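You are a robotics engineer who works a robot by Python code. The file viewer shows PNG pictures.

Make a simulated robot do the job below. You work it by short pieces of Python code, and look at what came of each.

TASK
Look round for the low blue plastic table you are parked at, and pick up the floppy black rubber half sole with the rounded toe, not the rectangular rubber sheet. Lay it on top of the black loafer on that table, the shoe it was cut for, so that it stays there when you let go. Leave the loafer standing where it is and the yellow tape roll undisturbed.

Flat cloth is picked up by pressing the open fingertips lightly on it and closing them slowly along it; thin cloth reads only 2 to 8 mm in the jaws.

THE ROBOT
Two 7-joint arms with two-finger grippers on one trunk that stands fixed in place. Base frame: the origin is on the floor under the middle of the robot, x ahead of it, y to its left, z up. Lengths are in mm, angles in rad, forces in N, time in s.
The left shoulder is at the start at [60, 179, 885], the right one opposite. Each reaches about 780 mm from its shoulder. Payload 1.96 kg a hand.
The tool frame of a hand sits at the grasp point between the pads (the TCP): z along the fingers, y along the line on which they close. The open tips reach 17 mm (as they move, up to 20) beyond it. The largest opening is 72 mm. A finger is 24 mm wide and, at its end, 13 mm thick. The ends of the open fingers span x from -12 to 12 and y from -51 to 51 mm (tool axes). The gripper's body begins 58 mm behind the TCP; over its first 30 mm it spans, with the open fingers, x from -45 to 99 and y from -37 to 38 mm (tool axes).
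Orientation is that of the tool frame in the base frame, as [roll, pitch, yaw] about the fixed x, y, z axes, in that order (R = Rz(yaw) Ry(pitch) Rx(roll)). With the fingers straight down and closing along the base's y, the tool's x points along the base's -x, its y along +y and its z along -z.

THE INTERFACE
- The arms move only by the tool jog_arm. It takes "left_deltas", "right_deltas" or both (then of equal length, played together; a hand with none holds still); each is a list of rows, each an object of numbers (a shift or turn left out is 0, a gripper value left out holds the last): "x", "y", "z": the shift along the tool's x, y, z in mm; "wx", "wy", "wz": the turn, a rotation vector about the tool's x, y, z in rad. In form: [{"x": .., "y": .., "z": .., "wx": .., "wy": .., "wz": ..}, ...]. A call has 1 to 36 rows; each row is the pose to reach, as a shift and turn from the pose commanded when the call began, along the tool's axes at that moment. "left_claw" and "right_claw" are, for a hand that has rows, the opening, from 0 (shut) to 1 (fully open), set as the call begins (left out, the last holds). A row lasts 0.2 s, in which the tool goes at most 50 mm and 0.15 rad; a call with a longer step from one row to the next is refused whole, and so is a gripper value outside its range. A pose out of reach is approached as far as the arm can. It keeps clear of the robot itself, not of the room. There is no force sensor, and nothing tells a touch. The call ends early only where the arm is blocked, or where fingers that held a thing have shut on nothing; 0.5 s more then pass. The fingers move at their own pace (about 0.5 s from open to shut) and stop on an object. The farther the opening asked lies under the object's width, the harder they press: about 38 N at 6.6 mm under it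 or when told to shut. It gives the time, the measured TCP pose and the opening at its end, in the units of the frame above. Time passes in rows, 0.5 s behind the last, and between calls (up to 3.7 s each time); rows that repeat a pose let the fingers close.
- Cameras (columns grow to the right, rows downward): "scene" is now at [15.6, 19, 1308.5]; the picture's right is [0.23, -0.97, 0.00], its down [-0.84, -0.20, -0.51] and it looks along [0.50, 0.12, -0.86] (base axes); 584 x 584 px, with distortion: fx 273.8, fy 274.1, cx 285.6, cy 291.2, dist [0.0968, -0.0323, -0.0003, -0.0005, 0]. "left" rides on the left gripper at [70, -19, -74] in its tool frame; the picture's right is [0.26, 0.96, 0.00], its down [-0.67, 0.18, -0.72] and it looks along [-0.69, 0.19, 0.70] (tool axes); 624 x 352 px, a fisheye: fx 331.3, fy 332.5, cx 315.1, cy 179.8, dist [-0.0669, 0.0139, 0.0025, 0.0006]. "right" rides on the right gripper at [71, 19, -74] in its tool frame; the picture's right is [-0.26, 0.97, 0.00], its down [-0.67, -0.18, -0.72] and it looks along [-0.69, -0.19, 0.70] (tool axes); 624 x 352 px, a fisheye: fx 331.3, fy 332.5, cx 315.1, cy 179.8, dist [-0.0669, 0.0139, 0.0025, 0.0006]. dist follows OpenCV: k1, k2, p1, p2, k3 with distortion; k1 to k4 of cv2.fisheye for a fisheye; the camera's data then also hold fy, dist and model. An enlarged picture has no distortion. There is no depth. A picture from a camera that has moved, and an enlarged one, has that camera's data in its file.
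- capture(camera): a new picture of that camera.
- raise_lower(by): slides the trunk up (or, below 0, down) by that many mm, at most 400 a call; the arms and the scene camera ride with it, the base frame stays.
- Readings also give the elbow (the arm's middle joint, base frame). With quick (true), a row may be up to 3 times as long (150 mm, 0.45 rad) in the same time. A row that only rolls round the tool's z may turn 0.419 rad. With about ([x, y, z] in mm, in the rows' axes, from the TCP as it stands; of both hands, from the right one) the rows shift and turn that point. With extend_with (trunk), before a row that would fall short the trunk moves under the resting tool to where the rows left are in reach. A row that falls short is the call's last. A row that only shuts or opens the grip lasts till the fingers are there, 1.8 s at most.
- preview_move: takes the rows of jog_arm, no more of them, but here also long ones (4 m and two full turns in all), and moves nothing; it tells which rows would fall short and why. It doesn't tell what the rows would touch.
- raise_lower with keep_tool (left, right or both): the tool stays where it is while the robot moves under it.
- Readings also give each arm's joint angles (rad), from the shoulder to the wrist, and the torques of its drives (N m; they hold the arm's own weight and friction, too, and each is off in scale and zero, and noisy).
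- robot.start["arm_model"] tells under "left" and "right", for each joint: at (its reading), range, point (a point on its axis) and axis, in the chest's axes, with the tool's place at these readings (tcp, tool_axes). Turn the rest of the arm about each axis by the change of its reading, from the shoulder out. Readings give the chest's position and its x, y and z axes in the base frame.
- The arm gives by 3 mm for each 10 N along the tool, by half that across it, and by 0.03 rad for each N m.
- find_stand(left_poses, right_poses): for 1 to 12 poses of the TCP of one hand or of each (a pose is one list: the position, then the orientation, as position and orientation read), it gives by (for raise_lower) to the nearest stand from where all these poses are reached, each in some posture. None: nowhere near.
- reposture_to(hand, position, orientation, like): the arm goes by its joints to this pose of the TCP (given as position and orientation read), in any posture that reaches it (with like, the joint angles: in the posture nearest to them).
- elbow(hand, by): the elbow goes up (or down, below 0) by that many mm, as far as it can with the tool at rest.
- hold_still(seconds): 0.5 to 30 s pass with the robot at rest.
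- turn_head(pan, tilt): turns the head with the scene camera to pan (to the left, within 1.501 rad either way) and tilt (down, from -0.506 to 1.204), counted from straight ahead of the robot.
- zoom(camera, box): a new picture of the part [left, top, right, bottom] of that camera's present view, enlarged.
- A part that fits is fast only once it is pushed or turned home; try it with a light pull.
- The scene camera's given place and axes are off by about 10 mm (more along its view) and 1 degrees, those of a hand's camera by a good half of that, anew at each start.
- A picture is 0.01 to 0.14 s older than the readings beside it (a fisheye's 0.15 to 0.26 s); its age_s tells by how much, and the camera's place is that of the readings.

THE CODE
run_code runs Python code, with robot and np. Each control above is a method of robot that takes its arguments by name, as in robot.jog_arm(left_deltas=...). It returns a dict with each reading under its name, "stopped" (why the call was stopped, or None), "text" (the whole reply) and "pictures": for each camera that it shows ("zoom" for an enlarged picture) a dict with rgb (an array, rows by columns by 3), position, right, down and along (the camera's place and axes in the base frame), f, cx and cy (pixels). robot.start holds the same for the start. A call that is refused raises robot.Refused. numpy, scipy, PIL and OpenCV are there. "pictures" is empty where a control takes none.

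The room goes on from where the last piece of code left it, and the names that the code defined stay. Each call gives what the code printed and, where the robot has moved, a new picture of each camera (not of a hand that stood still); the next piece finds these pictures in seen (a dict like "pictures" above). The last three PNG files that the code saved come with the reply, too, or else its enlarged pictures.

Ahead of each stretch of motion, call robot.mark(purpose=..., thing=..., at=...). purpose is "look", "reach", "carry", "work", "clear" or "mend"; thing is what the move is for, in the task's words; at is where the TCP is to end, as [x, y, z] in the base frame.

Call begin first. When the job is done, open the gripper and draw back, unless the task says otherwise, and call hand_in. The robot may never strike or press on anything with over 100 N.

Request:
begin()

```text
The code runs in /workdir/runs/start0.
time_s: 0.0
left_position: [362.2, 392.7, 803.1]
left_orientation: [3.14, 0.004, -3.141]
left_grip_width: 71.9
left_joint angles: [0.616, 0.213, 0.0, 1.962, 0.0, 0.96, -0.616]
left_joint torques: [-0.21, -10.41, -0.05, -7.96, 0.04, -0.01, -0.03]
left_elbow: [133.9, 227.9, 1141.6]
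right_position: [505.2, -17.3, 732.7]
right_orientation: [3.14, -0.002, -3.141]
right_grip_width: 72.5
right_joint angles: [-0.295, 0.675, 0.068, 1.508, -0.052, 0.958, 0.379]
right_joint torques: [-2.08, -14.51, 0.65, -2.33, -0.05, -0.28, -0.16]
right_elbow: [248.2, -118.2, 1072.9]
trunk travel left (down, up): [-430.0, 560.0]
chest position: [1.4, 1.4, 885.4]
chest axes: [[1.0, 0.0004, -0.0018], [-0.0004, 1.0, -0.001], [0.0018, 0.001, 1.0]]
head pan, tilt: [0.237, 1.033]
at 0 s; pictures: scene, right, left
```

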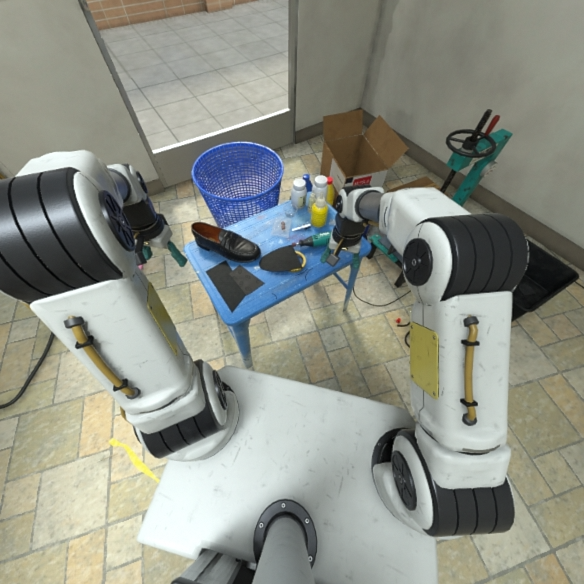

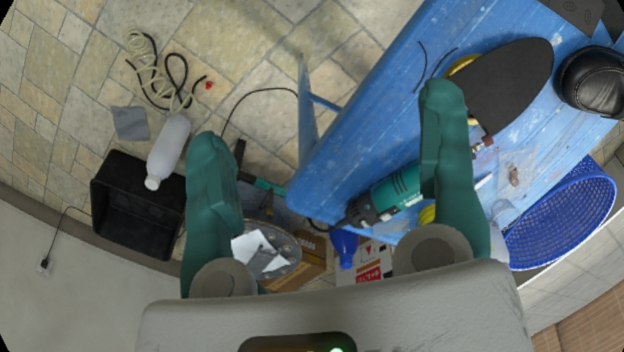

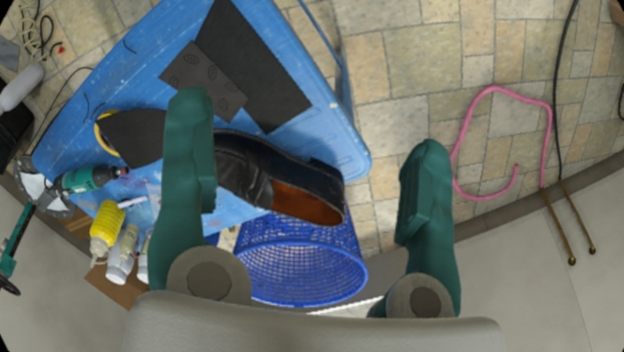

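```python
from PIL import Image
print(robot.start.keys())
for k,v in robot.start['pictures'].items():
    print(k,{a:b for a,b in v.items() if a!='rgb'})
print(robot.start['arm_model'])
z1=robot.zoom(camera='scene',box=[175,190,335,350])
z2=robot.zoom(camera='scene',box=[235,215,335,315])
z3=robot.zoom(camera='right',box=[420,10,624,190])
print(z1['text'])
for z in (z1,z2,z3): print({a:b for a,b in z['pictures']['zoom'].items() if a!='rgb'}, z['pictures']['zoom']['rgb'].shape)
```

```text
dict_keys(['stopped', 'text', 'time_s', 'left_position', 'left_orientation', 'left_grip_width', 'left_joint angles', 'left_joint torques', 'left_elbow', 'right_position', 'right_orientation', 'right_grip_width', 'right_joint angles', 'right_joint torques', 'right_elbow', 'trunk travel left (down, up)', 'chest position', 'chest axes', 'head pan, tilt', 'pictures', 'arm_model'])
scene {'position': array([  15.6,   19. , 1308.5]), 'right': array([ 2.35e-01, -9.72e-01,  5.00e-04]), 'down': array([-0.8356, -0.2023, -0.5108]), 'along': array([ 0.4966,  0.1196, -0.8597]), 'f': 273.8, 'cx': 285.6, 'cy': 291.2, 'fy': 274.1, 'dist': array([ 0.0968, -0.0323, -0.0003, -0.0005,  0.    ]), 'model': 'radial', 'age_s': 0.048}
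right {'position': array([436.6,   1.1, 807.8]), 'right': array([ 2.613e-01,  9.652e-01, -9.000e-04]), 'down': array([ 0.675, -0.182,  0.715]), 'along': array([ 0.6901, -0.1875, -0.6991]), 'f': 331.3, 'cx': 315.1, 'cy': 179.8, 'fy': 332.5, 'dist': array([-0.0669,  0.0139,  0.0025,  0.0006]), 'model': 'fisheye', 'age_s': 0.2}
left {'position': array([293.3, 374.3, 877.1]), 'right': array([-2.630e-01,  9.648e-01,  8.000e-04]), 'down': array([0.6716, 0.1824, 0.7181]), 'along': array([ 0.6927,  0.1895, -0.6959]), 'f': 331.3, 'cx': 315.1, 'cy': 179.8, 'fy': 332.5, 'dist': array([-0.0669,  0.0139,  0.0025,  0.0006]), 'model': 'fisheye', 'age_s': 0.203}
{'left': {'at': [0.61575, 0.21276, -0.00035, 1.96227, 0.00052, 0.95958, -0.6161], 'range': [[-2.25147, 2.25147], [-0.31416, 2.70526], [-2.56563, 2.56563], [0.03491, 2.56563], [-2.86234, 2.86234], [-2.00713, 0.95993], [-3.00197, 3.00197]], 'point': [[58.6, 177.8, -99.3], [58.4, 177.7, 0.7], [72.2, 187.5, 79.9], [132.1, 229.9, 257.4], [215.4, 288.9, 229.1], [358.6, 390.3, 108.5], [359.1, 390.6, 38.5]], 'axis': [[-0.0018, -0.001, 1.0], [-0.5775, 0.8164, -0.0002], [-0.1707, -0.121, -0.9779], [-0.5778, 0.8161, -0.0002], [-0.6726, -0.4761, 0.5665], [-0.5781, 0.816, -0.0006], [-0.0076, -0.0046, 1.0]], 'slides': [False, False, False, False, False, False, False], 'tcp': [360.0, 391.1, -79.5], 'tool_axes': [[-1.0, -0.0003, -0.0076], [-0.0003, 1.0, 0.0046], [0.0076, 0.0046, -1.0]]}, 'right': {'at': [-0.29566, 0.67632, 0.06842, 1.50849, -0.05253, 0.95784, 0.37909], 'range': [[-2.25147, 2.25147], [-0.31416, 2.70526], [-2.56563, 2.56563], [0.03491, 2.56563], [-2.86234, 2.86234], [-2.00713, 0.95993], [-3.00197, 3.00197]], 'point': [[58.6, -179.3, -99.7], [58.4, -179.4, 0.3], [106.8, -164.7, 63.6], [244.7, -120.3, 189.7], [340.0, -84.2, 160.5],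 [502.1, -19.6, 38.6], [502.3, -19.6, -31.4]], 'axis': [[0.0018, 0.001, -1.0], [-0.2913, 0.9566, 0.0004], [0.5973, 0.1816, 0.7812], [-0.3418, 0.9388, 0.0431], [0.7613, 0.3035, -0.573], [-0.3702, 0.929, 0.0002], [0.0026, 0.0012, -1.0]], 'slides': [False, False, False, False, False, False, False], 'tcp': [502.6, -19.4, -149.4], 'tool_axes': [[-1.0, -0.0002, -0.0026], [-0.0002, 1.0, 0.0012], [0.0026, 0.0012, -1.0]]}}
3.69 times; it has an f, cx and cy of its own
{'position': array([  15.6,   19. , 1308.5]), 'right': array([ 2.35e-01, -9.72e-01,  5.00e-04]), 'down': array([-0.8356, -0.2023, -0.5108]), 'along': array([ 0.4966,  0.1196, -0.8597]), 'f': 1011.2, 'cx': 402.0, 'cy': 368.2, 'age_s': 0.048} (584, 584, 3)
{'position': array([  15.6,   19. , 1308.5]), 'right': array([ 2.35e-01, -9.72e-01,  5.00e-04]), 'down': array([-0.8356, -0.2023, -0.5108]), 'along': array([ 0.4966,  0.1196, -0.8597]), 'f': 1605.8, 'cx': 295.4, 'cy': 443.8, 'age_s': 0.048} (584, 584, 3)
{'position': array([436.6,   1.1, 807.8]), 'right': array([ 2.613e-01,  9.652e-01, -9.000e-04]), 'down': array([ 0.675, -0.182,  0.715]), 'along': array([ 0.6901, -0.1875, -0.6991]), 'f': 284.4, 'cx': 13.8, 'cy': 609.9, 'age_s': 0.2} (624, 624, 3)
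at 0 s; pictures: 002_zoom.png, 003_zoom.png, 004_zoom.png
```

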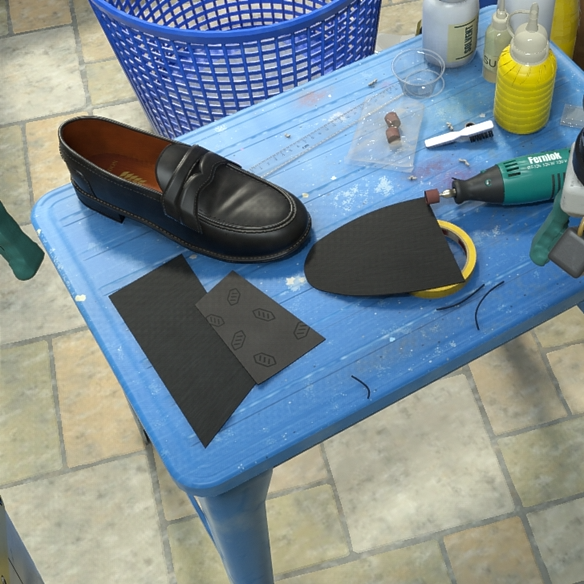

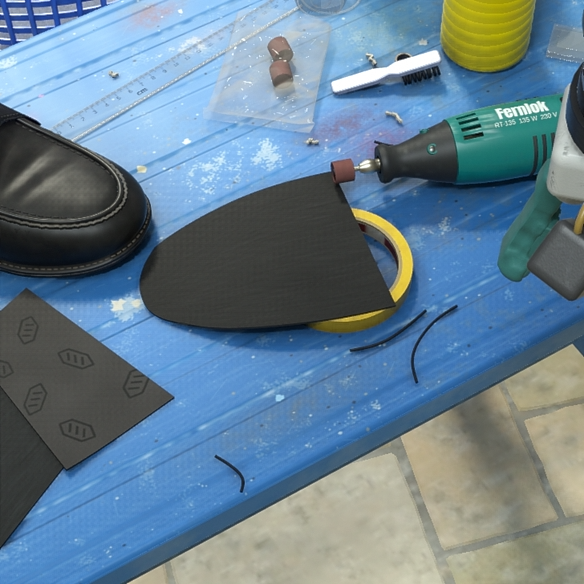

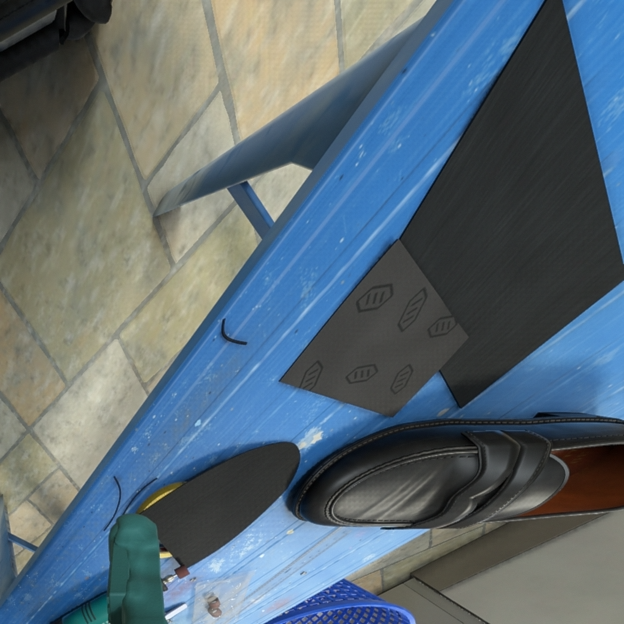

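```python
import cv2
from scipy.spatial.transform import Rotation as Rot
def ray(c,u,v):
    if 'dist' in c and c.get('dist') is not None:
        K=np.array([[c['f'],0,c['cx']],[0,c.get('fy',c['f']),c['cy']],[0,0,1.]])
        p=np.array([[[u,v]]],float)
        if c['model']=='fisheye': n=cv2.fisheye.undistortPoints(p,K,np.array(c['dist'],float))[0,0]
        else: n=cv2.undistortPoints(p,K,np.array(c['dist'],float))[0,0]
    else:
        n=np.array([(u-c['cx'])/c['f'],(v-c['cy'])/c.get('fy',c['f'])])
    d=n[0]*np.array(c['right'])+n[1]*np.array(c['down'])+np.array(c['along'])
    return np.array(c['position'],float),d/np.linalg.norm(d)
def proj(c,P):
    P=np.atleast_2d(np.array(P,float))-np.array(c['position'])
    Q=np.stack([P@np.array(c['right']),P@np.array(c['down']),P@np.array(c['along'])],1)
    K=np.array([[c['f'],0,c['cx']],[0,c.get('fy',c['f']),c['cy']],[0,0,1.]])
    if 'dist' in c and c.get('dist') is not None:
        if c['model']=='fisheye': return cv2.fisheye.projectPoints(Q[None],np.zeros(3),np.zeros(3),K,np.array(c['dist'],float))[0][0]
        return cv2.projectPoints(Q,np.zeros(3),np.zeros(3),K,np.array(c['dist'],float))[0][:,0]
    return np.stack([c['f']*Q[:,0]/Q[:,2]+c['cx'],c['f']*Q[:,1]/Q[:,2]+c['cy']],1)
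def onz(c,u,v,z):
    o,d=ray(c,u,v); return o+d*(z-o[2])/d[2]
def tri(obs):
    A=np.zeros((3,3));b=np.zeros(3);R=[]
    for c,u,v in obs:
        o,d=ray(c,u,v);M=np.eye(3)-np.outer(d,d);A+=M;b+=M@o;R.append((o,M))
    p=np.linalg.solve(A,b)
    return p.round(1),[round(float(np.linalg.norm(M@(p-o))),1) for o,M in R]
def Z(cam,box): return robot.zoom(camera=cam,box=box)['pictures']['zoom']
S1=z1['pictures']['zoom'];S2=z2['pictures']['zoom'];R1=z3['pictures']['zoom']
R2=Z('right',[430,25,570,155])
L1=Z('left',[70,0,380,250])
L2=Z('left',[80,85,190,195])
```

```text
at 0 s; pictures: 005_zoom.png, 006_zoom.png, 007_zoom.png
```

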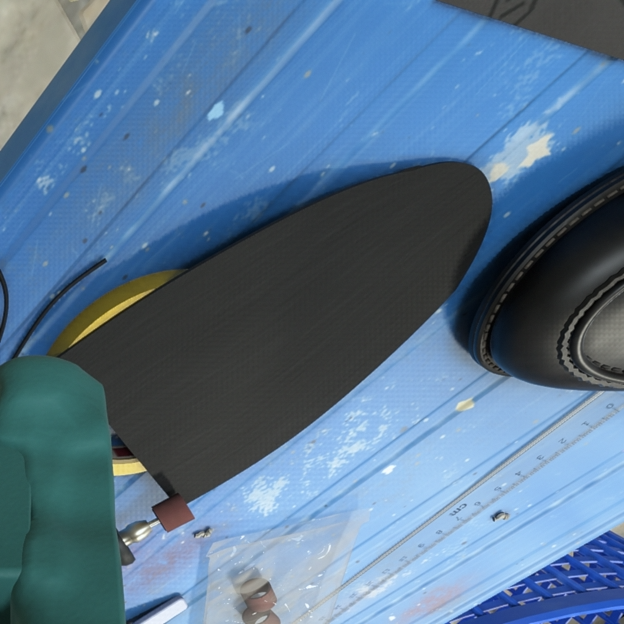

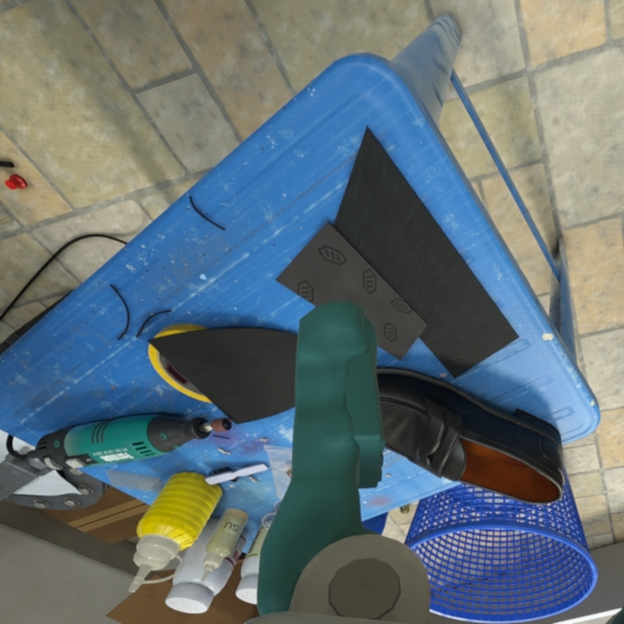

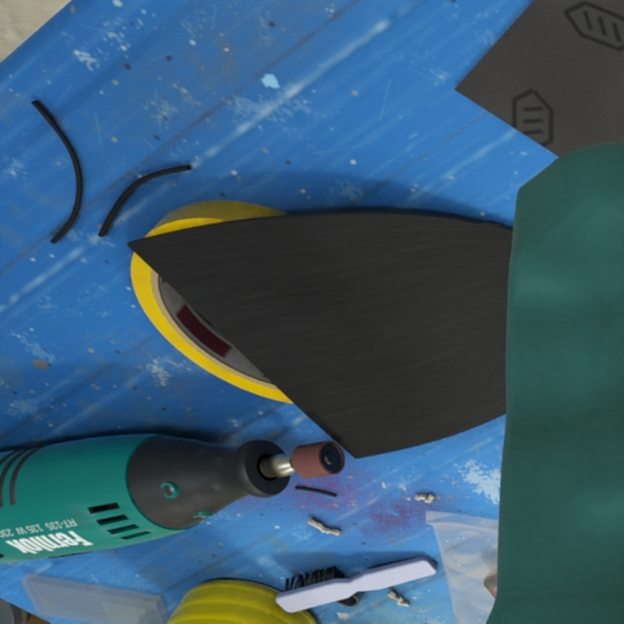

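```python
pts={
'g_r':[(S2,174,398),(R1,279,380),(L2,455,90)],
'g_b':[(S2,66,470),(R1,399,239),(L1,328,222)],
'g_t':[(S2,26,288),(R1,392,417),(L1,400,360)],
'b_b':[(S1,206,447),(L1,368,126)],
'b_l':[(S1,109,296),(L1,519,337)],
'b_t':[(S1,182,254),(L1,455,377),(R1,461,407)],
'w1':[(S2,350,350),(L2,190,168),(R2,105,261)],
'w2':[(S2,425,311),(L2,102,236)],
'w3':[(S2,416,382),(L2,35,102),(R1,115,477)],
'w4':[(S2,457,307),(L2,53,241),(R1,104,529)],
'w5':[(S2,216,457),(R1,246,343),(L1,224,228)],
'w6':[(S2,242,491),(R1,224,320),(L1,190,196)],
'sole_near':[(S2,395,307),(L2,127,244)],
'sole_far':[(S2,331,172),(L2,357,458),(R2,178,505)],
'screw':[(S2,312,141),(L2,426,497),(R2,203,533)],
'drum':[(S2,343,170),(L2,317,459),(R2,173,513)],
'spot':[(S2,303,396),(L2,270,80),(R2,216,110)],
}
for k,o in pts.items():
    print(k,tri(o), [tri([o[i],o[j]])[0] for i in range(len(o)) for j in range(i)] if len(o)>2 else '')
S3=Z('scene',[255,235,315,295])
S4=Z('scene',[183,205,268,290])
L3=Z('left',[200,105,360,245])
```

```text
g_r (array([525.9, 213.6, 487.5]), [18.9, 7.7, 11.6]) [array([532.2, 225.6, 459.8]), array([518.5, 213.6, 492.4]), array([532.9, 212.1, 495.3])]
g_b (array([461.5, 262.2, 487.4]), [18.5, 8.0, 11.4]) [array([462.5, 274.4, 466. ]), array([456.8, 260.7, 488.4]), array([468.4, 259.9, 496.8])]
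g_t (array([584.1, 327.5, 487.9]), [19.6, 8.0, 11.7]) [array([587.5, 337.2, 470.7]), array([568.3, 325.7, 503. ]), array([592.3, 326. , 493.5])]
b_b (array([387.6, 288.4, 472.2]), [12.7, 12.7]) 
b_l (array([515. , 434.6, 496.8]), [15.6, 15.6]) 
b_t (array([592.3, 385.4, 486.3]), [19.4, 11.8, 7.8]) [array([573. , 380.6, 506. ]), array([593.6, 393.4, 472.8]), array([600.6, 384.4, 491.6])]
w1 (array([583.2, 116.8, 491. ]), [18.7, 9.8, 9.1]) [array([575.1, 118.1, 494.7]), array([605.4, 128.1, 443.1]), array([590.4, 116.2, 497.4])]
w2 (array([613.5,  79.4, 496.7]), [14.2, 14.2]) 
w3 (array([568.9,  72.6, 492.1]), [18.6, 9.2, 9.7]) [array([561.5,  73.5, 494.4]), array([606.4,  84.5, 414.4]), array([575.4,  72.8, 499.6])]
w4 (array([627.7,  59.3, 495.2]), [18.4, 10.0, 8.5]) [array([621.3,  60.6, 496.4]), array([668.8,  66.7, 426.3]), array([635.5,  59.4, 500.2])]
w5 (array([491.4, 178.2, 485.9]), [18.0, 8.9, 10.1]) [array([498.4, 190.9, 453.6]), array([485.1, 177.5, 488.7]), array([497.8, 177. , 494.9])]
w6 (array([472.2, 157.3, 485.6]), [17.6, 9.0, 10.0]) [array([478.9, 169.8, 450.7]), array([466.4, 156.2, 487.8]), array([478.6, 156.3, 495.4])]
sole_near (array([603.2,  97.2, 509.5]), [14.5, 14.5]) 
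sole_far (array([705.5, 157.3, 508.1]), [18.5, 10.9, 8.6]) [array([693.4, 160.7, 514.7]), array([696.4, 153.9, 510.5]), array([717.8, 156.7, 509. ])]
screw (array([736.5, 177.5, 498.4]), [18.3, 10.4, 9.1]) [array([723.2, 180.7, 505.6]), array([722.9, 171.9, 505.7]), array([749.9, 177.2, 498.5])]
drum (array([697.1, 148.3, 521.2]), [17.8, 9.8, 8.8]) [array([686.6, 151.3, 525.9]), array([684.6, 143.6, 528.1]), array([708.7, 147.9, 522.4])]
spot (array([543.7, 146. , 485.2]), [17.6, 8.8, 9.6]) [array([547.8, 140.5, 472.1]), array([540.5, 145.7, 481.9]), array([547.8, 150.3, 494.4])]
at 0 s; pictures: 008_zoom.png, 009_zoom.png, 010_zoom.png
```

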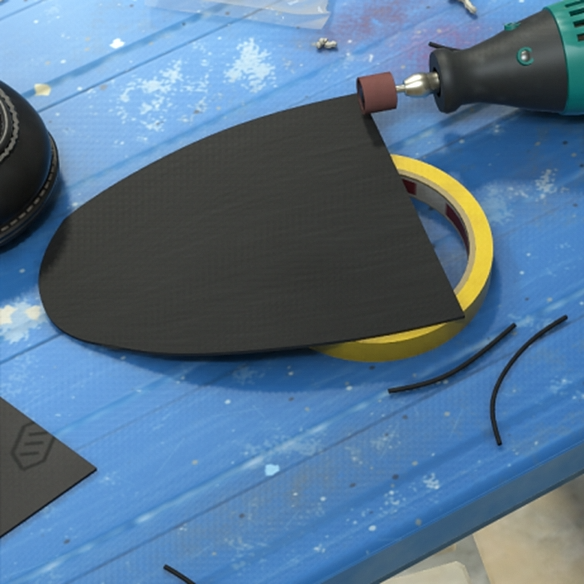

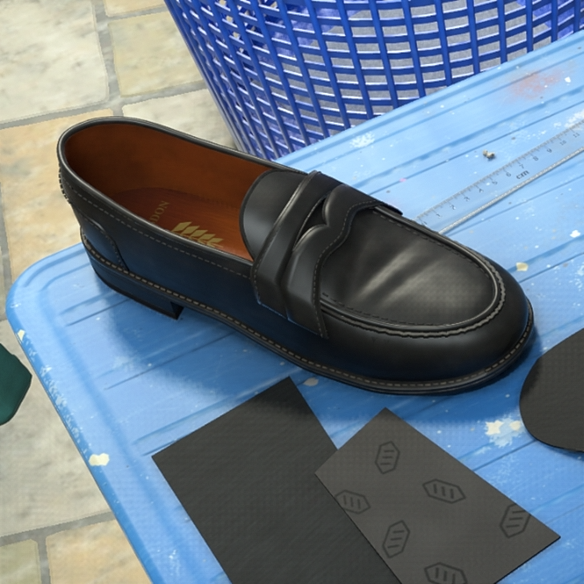

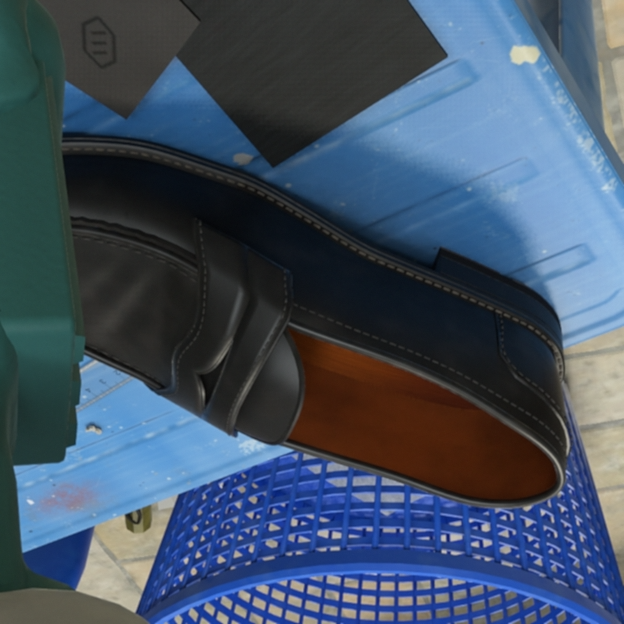

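```python
G1=Z('scene',[120,205,200,285])
G2=Z('scene',[310,205,380,275])
G3=Z('right',[160,60,500,330])
```

```text
at 0 s; pictures: 011_zoom.png, 012_zoom.png, 013_zoom.png
```

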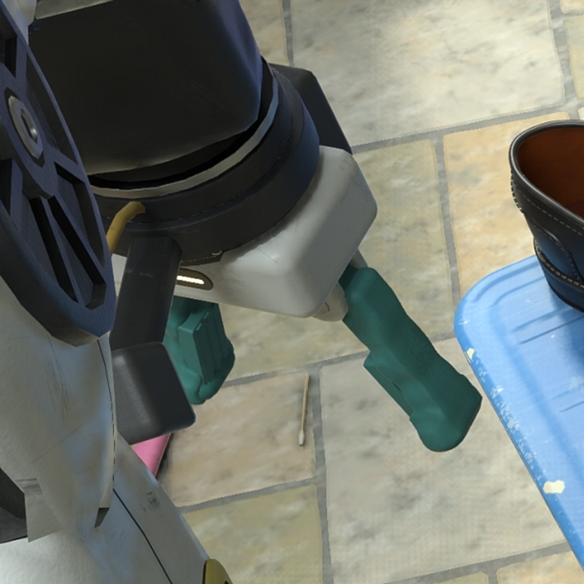

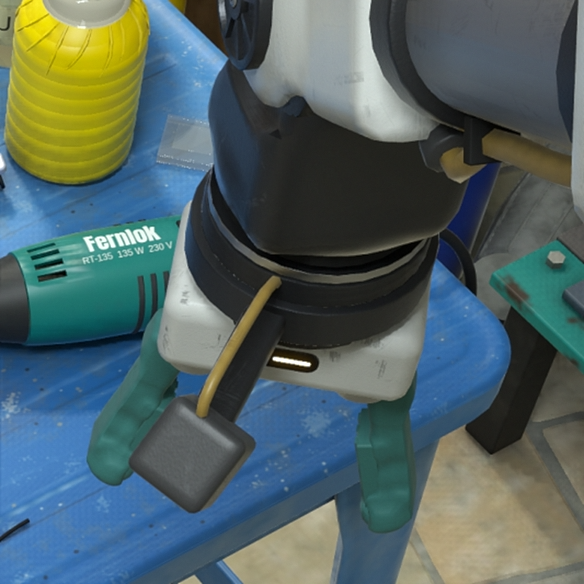

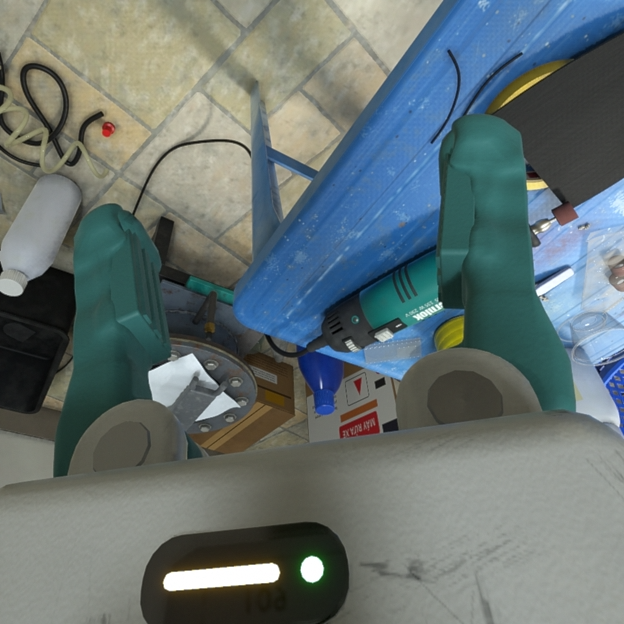

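```python
from scipy.optimize import least_squares
def ortho(c,z,x0,x1,y0,y1,s=2.0):
    # image: up = +x, left = +y
    xs=np.arange(x1,x0,-1/s);ys=np.arange(y1,y0,-1/s)
    X,Y=np.meshgrid(xs,ys,indexing='ij')
    P=np.stack([X.ravel(),Y.ravel(),np.full(X.size,z)],1)
    uv=proj(c,P).reshape(X.shape+(2,)).astype(np.float32)
    return cv2.remap(c['rgb'],uv[...,0],uv[...,1],cv2.INTER_CUBIC)
def adj(c,p):
    R=Rot.from_rotvec(p[3:6]).as_matrix();d=dict(c)
    d['position']=np.array(c['position'])+p[:3]
    for k in('right','down','along'): d[k]=R@np.array(c[k])
    return d
def camid(c):
    return 0 if c['position'][2]>1200 else (1 if c['position'][1]>200 else 2)
flat={'g_r':1.5,'g_b':3,'g_t':1.5,'b_b':2,'b_l':2,'b_t':2,'w1':1,'w2':1,'w3':1,'w4':1,'w5':1,'w6':1,'screw':2,'spot':0,'spot2':0,'spot3':0,'screw2':2,'spot4':0}
pts['spot']=[(S3,272,470),(L2,270,80),(R2,216,110)]
pts['w1']=[(S3,390,390),(L2,190,168),(R2,105,261)]
pts['w2']=[(S3,515,326),(L2,102,236)]
pts['w3']=[(S3,499,444),(L2,35,102),(R1,115,477),(G3,449,50)]
pts['w4']=[(S3,566,318),(L2,53,241),(R1,104,529),(G3,432,142)]
pts['spot2']=[(S4,99,460),(L3,524,54)]
pts['spot3']=[(S4,311,382),(L3,242,159)]
pts['screw2']=[(S4,490,154),(L3,93,428),(R2,500,516)]
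pts['spot4']=[(S3,42,90),(R2,464,405)]
pts['sole_near']=[(S3,465,317),(L2,127,244)]
pts['sole_far']=[(S3,358,93),(L2,357,458)]
pts['redcap']=[(robot.start['pictures']['scene'],398,321),(L1,16,183),(G3,108,129)]
names=list(pts)
def res(x):
    cp=x[:18].reshape(3,6);zt=x[18];P=x[19:].reshape(-1,3);r=[]
    for i,n in enumerate(names):
        for c,u,v in pts[n]:
            o,d=ray(adj(c,cp[camid(c)]),u,v);w=P[i]-o
            e=np.cross(d,w/np.linalg.norm(w)); r+=list(e/(0.001 if n!='redcap' else 0.003))
        if n in flat: r.append((P[i,2]-zt-flat[n])/1.0)
        if n=='redcap': r.append((P[i,2]-10)/5)
    for j in range(3):
        r+=list(cp[j,:3]/(8 if j==0 else 4));r+=list(cp[j,3:]/(0.014 if j==0 else 0.008))
    return np.array(r)
x0=np.concatenate([np.zeros(18),[493],np.concatenate([tri(pts[n])[0] for n in names])])
sol=least_squares(res,x0,x_scale=np.concatenate([np.tile([1,1,1,.002,.002,.002],3),np.ones(len(x0)-18)]))
x=sol.x;cp=x[:18].reshape(3,6);print(sol.cost,cp.round(3),x[18])
cov=np.linalg.inv(sol.jac.T@sol.jac);sd=np.sqrt(np.diag(cov));print('sd zt',sd[18],sd[19:22])
for i,n in enumerate(names): print(n,x[19+3*i:22+3*i].round(1),tri([(adj(c,cp[camid(c)]),u,v) for c,u,v in pts[n]]))
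A=lambda c:adj(c,cp[camid(c)])
```

```text
23.27910488957458 [[ 7.456e+00  3.902e+00  7.400e-01  5.000e-03 -2.100e-02 -8.000e-03]
 [-9.580e-01  7.800e-02 -3.498e+00  4.000e-03 -5.000e-03  6.000e-03]
 [-9.060e-01 -1.054e+00  4.048e+00  9.000e-03  2.000e-03 -3.000e-03]] 494.1017470027768
sd zt 4.05491428686656 [3.56696479 3.1027528  4.0642412 ]
g_r [532.9 216.8 495.6] (array([532.9, 216.9, 495.7]), [0.3, 0.8, 0.9])
g_b [467.7 264.6 498.7] (array([467.4, 264.6, 499.1]), [0.5, 0.1, 0.5])
g_t [592.  330.4 495.7] (array([591.9, 330.5, 495.8]), [0.5, 0.3, 0.3])
b_b [394.5 292.2 495.7] (array([395.3, 291.8, 494.2]), [0.6, 0.6])
b_l [532.9 440.3 496. ] (array([533.9, 440.6, 494.6]), [0.1, 0.1])
b_t [599.6 388.  495.3] (array([600. , 388. , 494.9]), [0.5, 0.4, 0.2])
w1 [592.5 120.1 494.9] (array([592.6, 120. , 494.7]), [0.1, 0.1, 0.1])
w2 [633.1  80.1 495. ] (array([633.1,  80. , 494.7]), [0.4, 0.4])
w3 [578.   75.8 495.4] (array([577.9,  75.7, 495.5]), [0.3, 0.1, 0.7, 0.3])
w4 [639.7  62.1 495.5] (array([639.7,  62. , 495.8]), [0.3, 0.4, 0.9, 0.4])
w5 [498.  181.6 495. ] (array([497.9, 181.6, 495. ]), [0.2, 0.3, 0.4])
w6 [478.7 161.  495.1] (array([478.7, 160.9, 495.1]), [0.2, 0.3, 0.5])
sole_near [622.9  98.1 508.1] (array([622.8,  98.1, 508. ]), [0.3, 0.3])
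sole_far [721.6 160.9 507.5] (array([721.6, 160.9, 507.5]), [0.1, 0.1])
screw [754.2 181.3 496.2] (array([754.2, 181.4, 496.4]), [0.4, 0.3, 0.1])
drum [712.8 151.6 520. ] (array([712.8, 151.7, 520. ]), [0.5, 0.6, 0.1])
spot [548.6 154.7 493.4] (array([548.7, 154.7, 493.1]), [0.0, 0.0, 0.0])
spot2 [525.9 467.5 494.2] (array([525.1, 467.2, 495.1]), [0.2, 0.2])
spot3 [600.9 375.7 494.3] (array([599.6, 375.6, 495.8]), [0.2, 0.2])
screw2 [784.2 329.8 495.9] (array([784.3, 329.8, 495.8]), [0.2, 0.2, 0.1])
spot4 [706.5 287.3 493.9] (array([707.3, 288.2, 492.7]), [0.2, 0.2])
redcap [ 773.1 -399.2    8.9] (array([ 775.8, -402.9,    2.2]), [2.4, 2.1, 0.7])
at 0 s; pictures: none, as the robot has not moved
```

```python
def grid(im,x0,x1,y0,y1,s,step=20):
    im=im.copy()
    for X in range(int(np.ceil(x0/step)*step),int(x1),step):
        r=int((x1-X)*s);cv2.line(im,(0,r),(im.shape[1],r),(255,255,255) if X%100==0 else (130,130,130),1);cv2.putText(im,str(X),(2,r-2),0,0.4,(255,0,0),1)
    for Y in range(int(np.ceil(y0/step)*step),int(y1),step):
        c=int((y1-Y)*s);cv2.line(im,(c,0),(c,im.shape[0]),(255,255,255) if Y%100==0 else (130,130,130),1);cv2.putText(im,str(Y),(c+1,12),0,0.4,(255,0,0),1)
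    return im
def gam(im,g=0.6): return (255*(im/255.)**g).astype(np.uint8)
b=(440,840,0,540)
Image.fromarray(grid(gam(ortho(A(S1),494,*b,2)),*b,2)).save('o1.png')
b=(560,760,50,290)
ims=[grid(gam(ortho(A(c),506,*b,3)),*b,3) for c in (S3,L2,R2)]
Image.fromarray(np.hstack(ims[:2])).save('o2.png')
Image.fromarray(ims[2]).save('o3.png')
```

```text
at 0 s; pictures: o1.png, o2.png, o3.png
```

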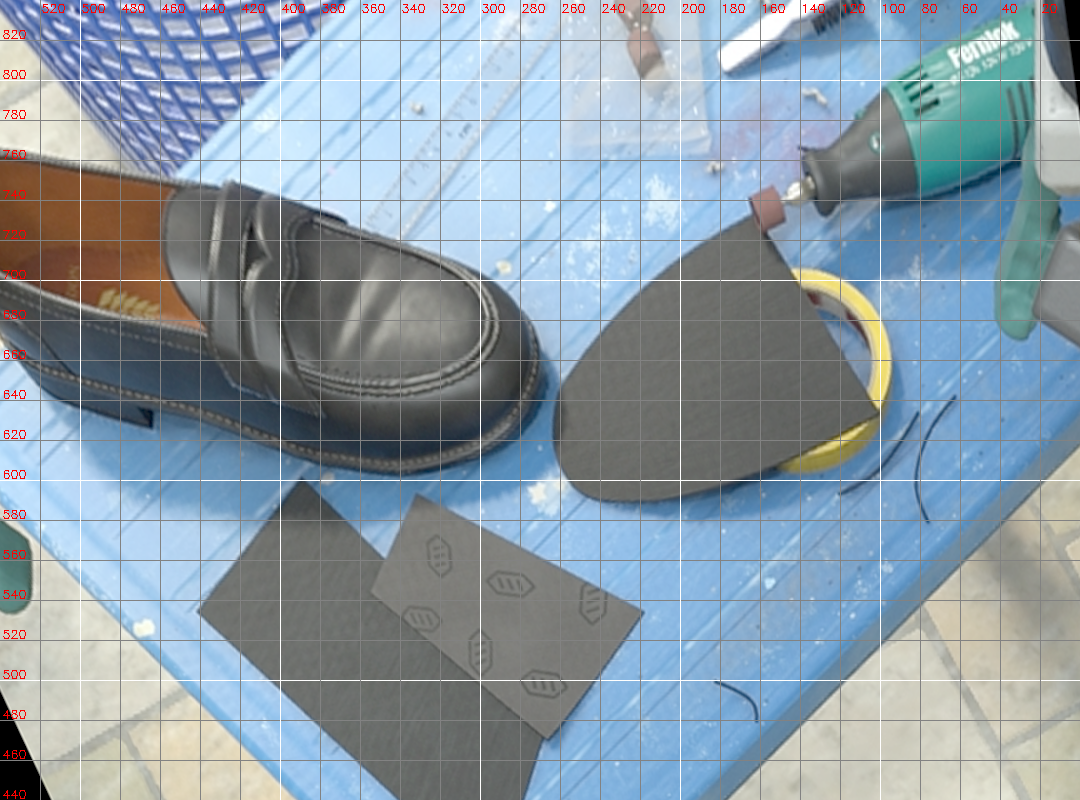

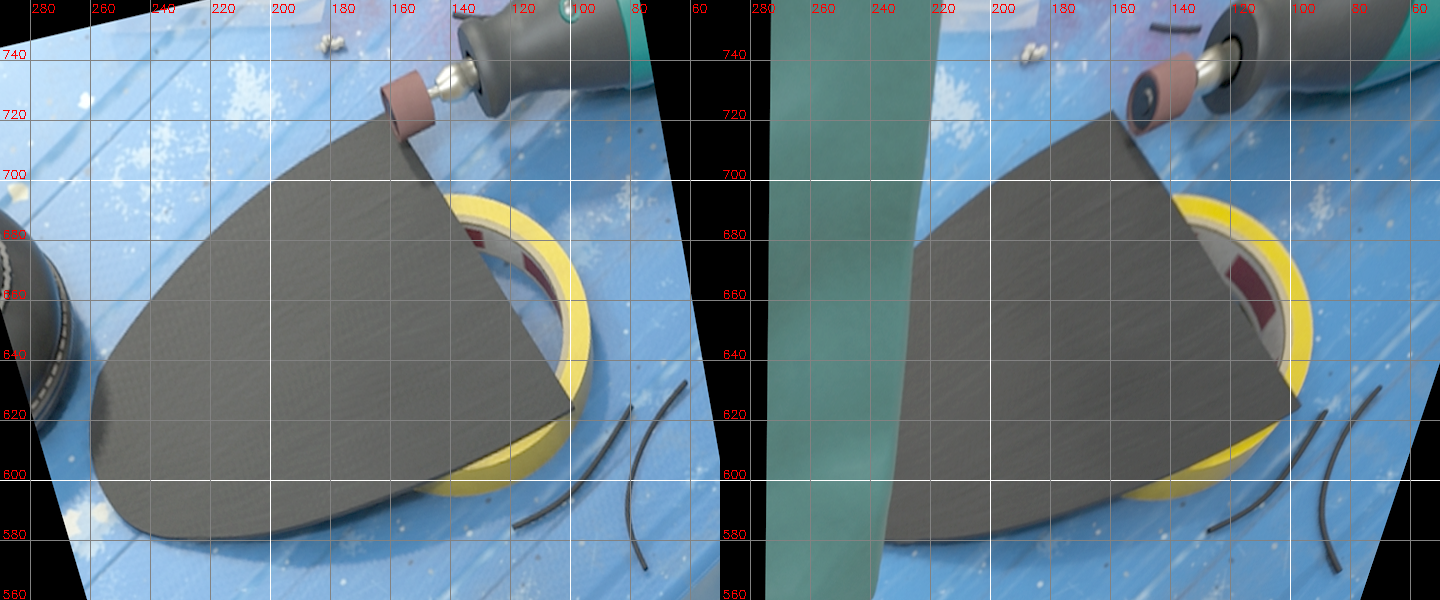

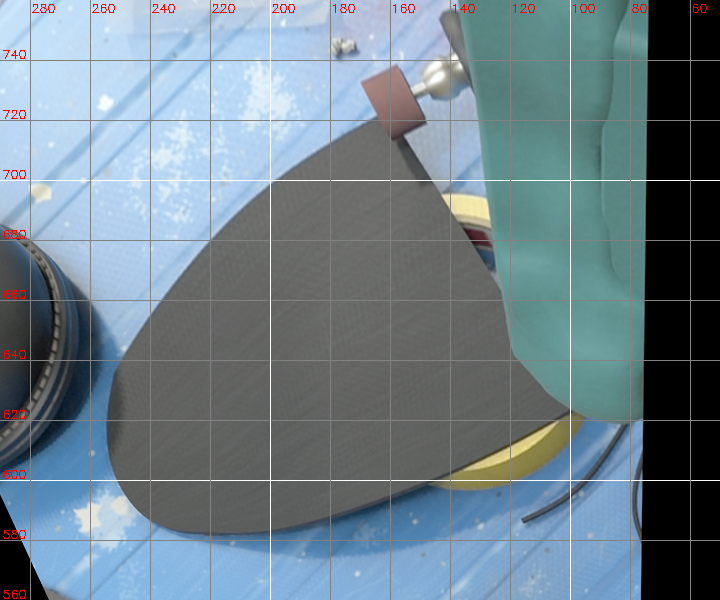

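```python
def Rm(o): return Rot.from_euler('xyz',o).as_matrix()
def pose(r,h): return np.array(r[h+'_position'],float),Rm(r[h+'_orientation'])
def plane_img(c,O,U,V,ur,vr,s):
    us=np.arange(ur[0],ur[1],1/s);vs=np.arange(vr[0],vr[1],1/s)
    Vv,Uu=np.meshgrid(vs,us,indexing='ij')
    P=O+Uu.reshape(-1,1)*U+Vv.reshape(-1,1)*V
    uv=proj(c,P).reshape(Uu.shape+(2,)).astype(np.float32)
    im=gam(cv2.remap(c['rgb'],uv[...,0],uv[...,1],cv2.INTER_CUBIC))
    for u in range(ur[0],ur[1],10):
        k=int((u-ur[0])*s);cv2.line(im,(k,0),(k,im.shape[0]),(200,200,200),1);cv2.putText(im,str(u),(k+1,12),0,0.4,(255,0,0),1)
    for v in range(vr[0],vr[1],10):
        k=int((v-vr[0])*s);cv2.line(im,(0,k),(im.shape[1],k),(200,200,200),1);cv2.putText(im,str(v),(1,k-2),0,0.4,(255,0,0),1)
    return im
pR,RR=pose(robot.start,'right');pL,RL=pose(robot.start,'left')
F1=Z('right',[385,65,515,235]);F2=Z('right',[150,120,290,290])
Image.fromarray(plane_img(G3,pR+RR[:,0]*10,RR[:,1],RR[:,2],(-70,70),(-70,40),7)).save('f1.png')
Image.fromarray(gam(F1['rgb'])).save('f2.png');Image.fromarray(gam(F2['rgb'])).save('f3.png')
```

```text
at 0 s; pictures: f1.png, f2.png, f3.png
```

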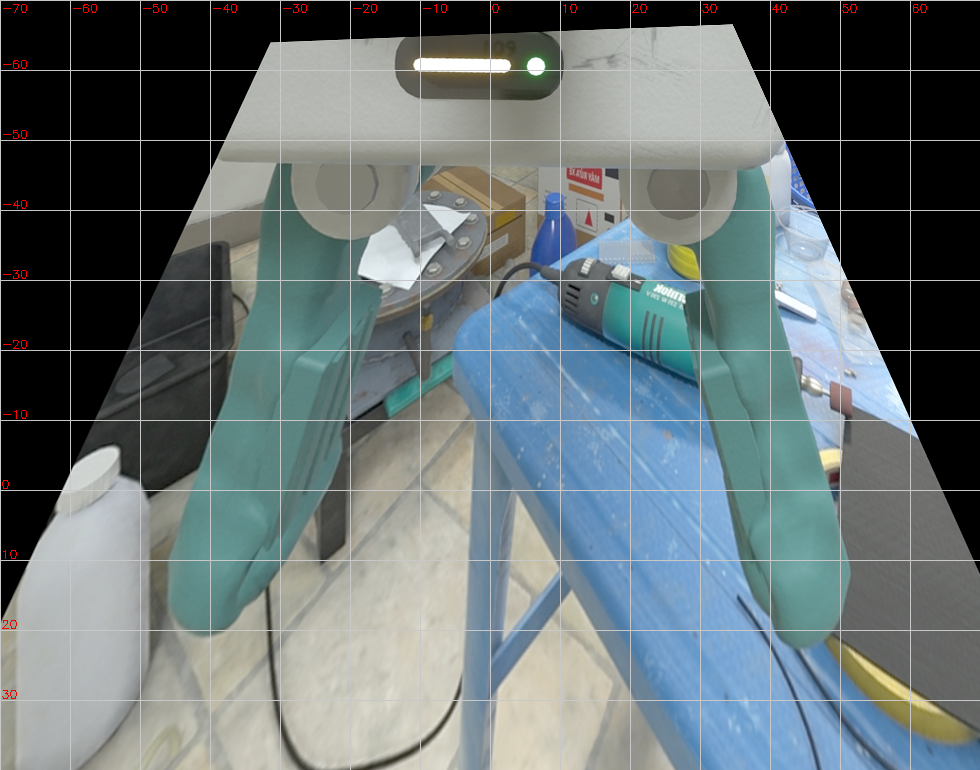

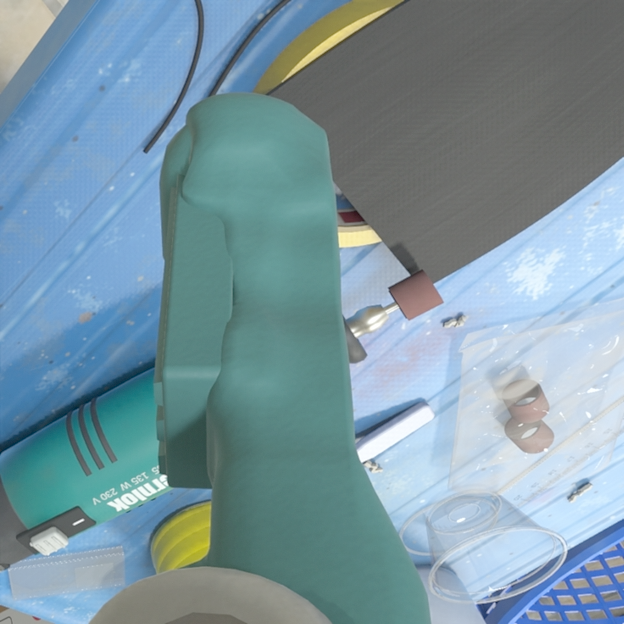

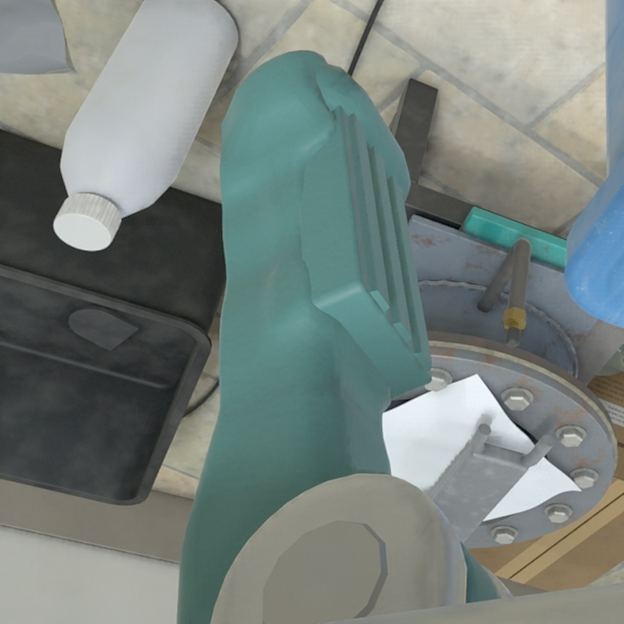

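```python
R4=Z('right',[540,20,624,135])
Image.fromarray(cv2.resize(gam(S4['rgb']),None,fx=2,fy=2,interpolation=cv2.INTER_CUBIC)).save('s1.png')
Image.fromarray(cv2.resize(gam(L3['rgb']),None,fx=2,fy=2,interpolation=cv2.INTER_CUBIC)).save('s2.png')
Image.fromarray(cv2.resize(gam(R4['rgb']),None,fx=2,fy=2,interpolation=cv2.INTER_CUBIC)).save('s3.png')
```

```text
at 0 s; pictures: s1.png, s2.png, s3.png
```

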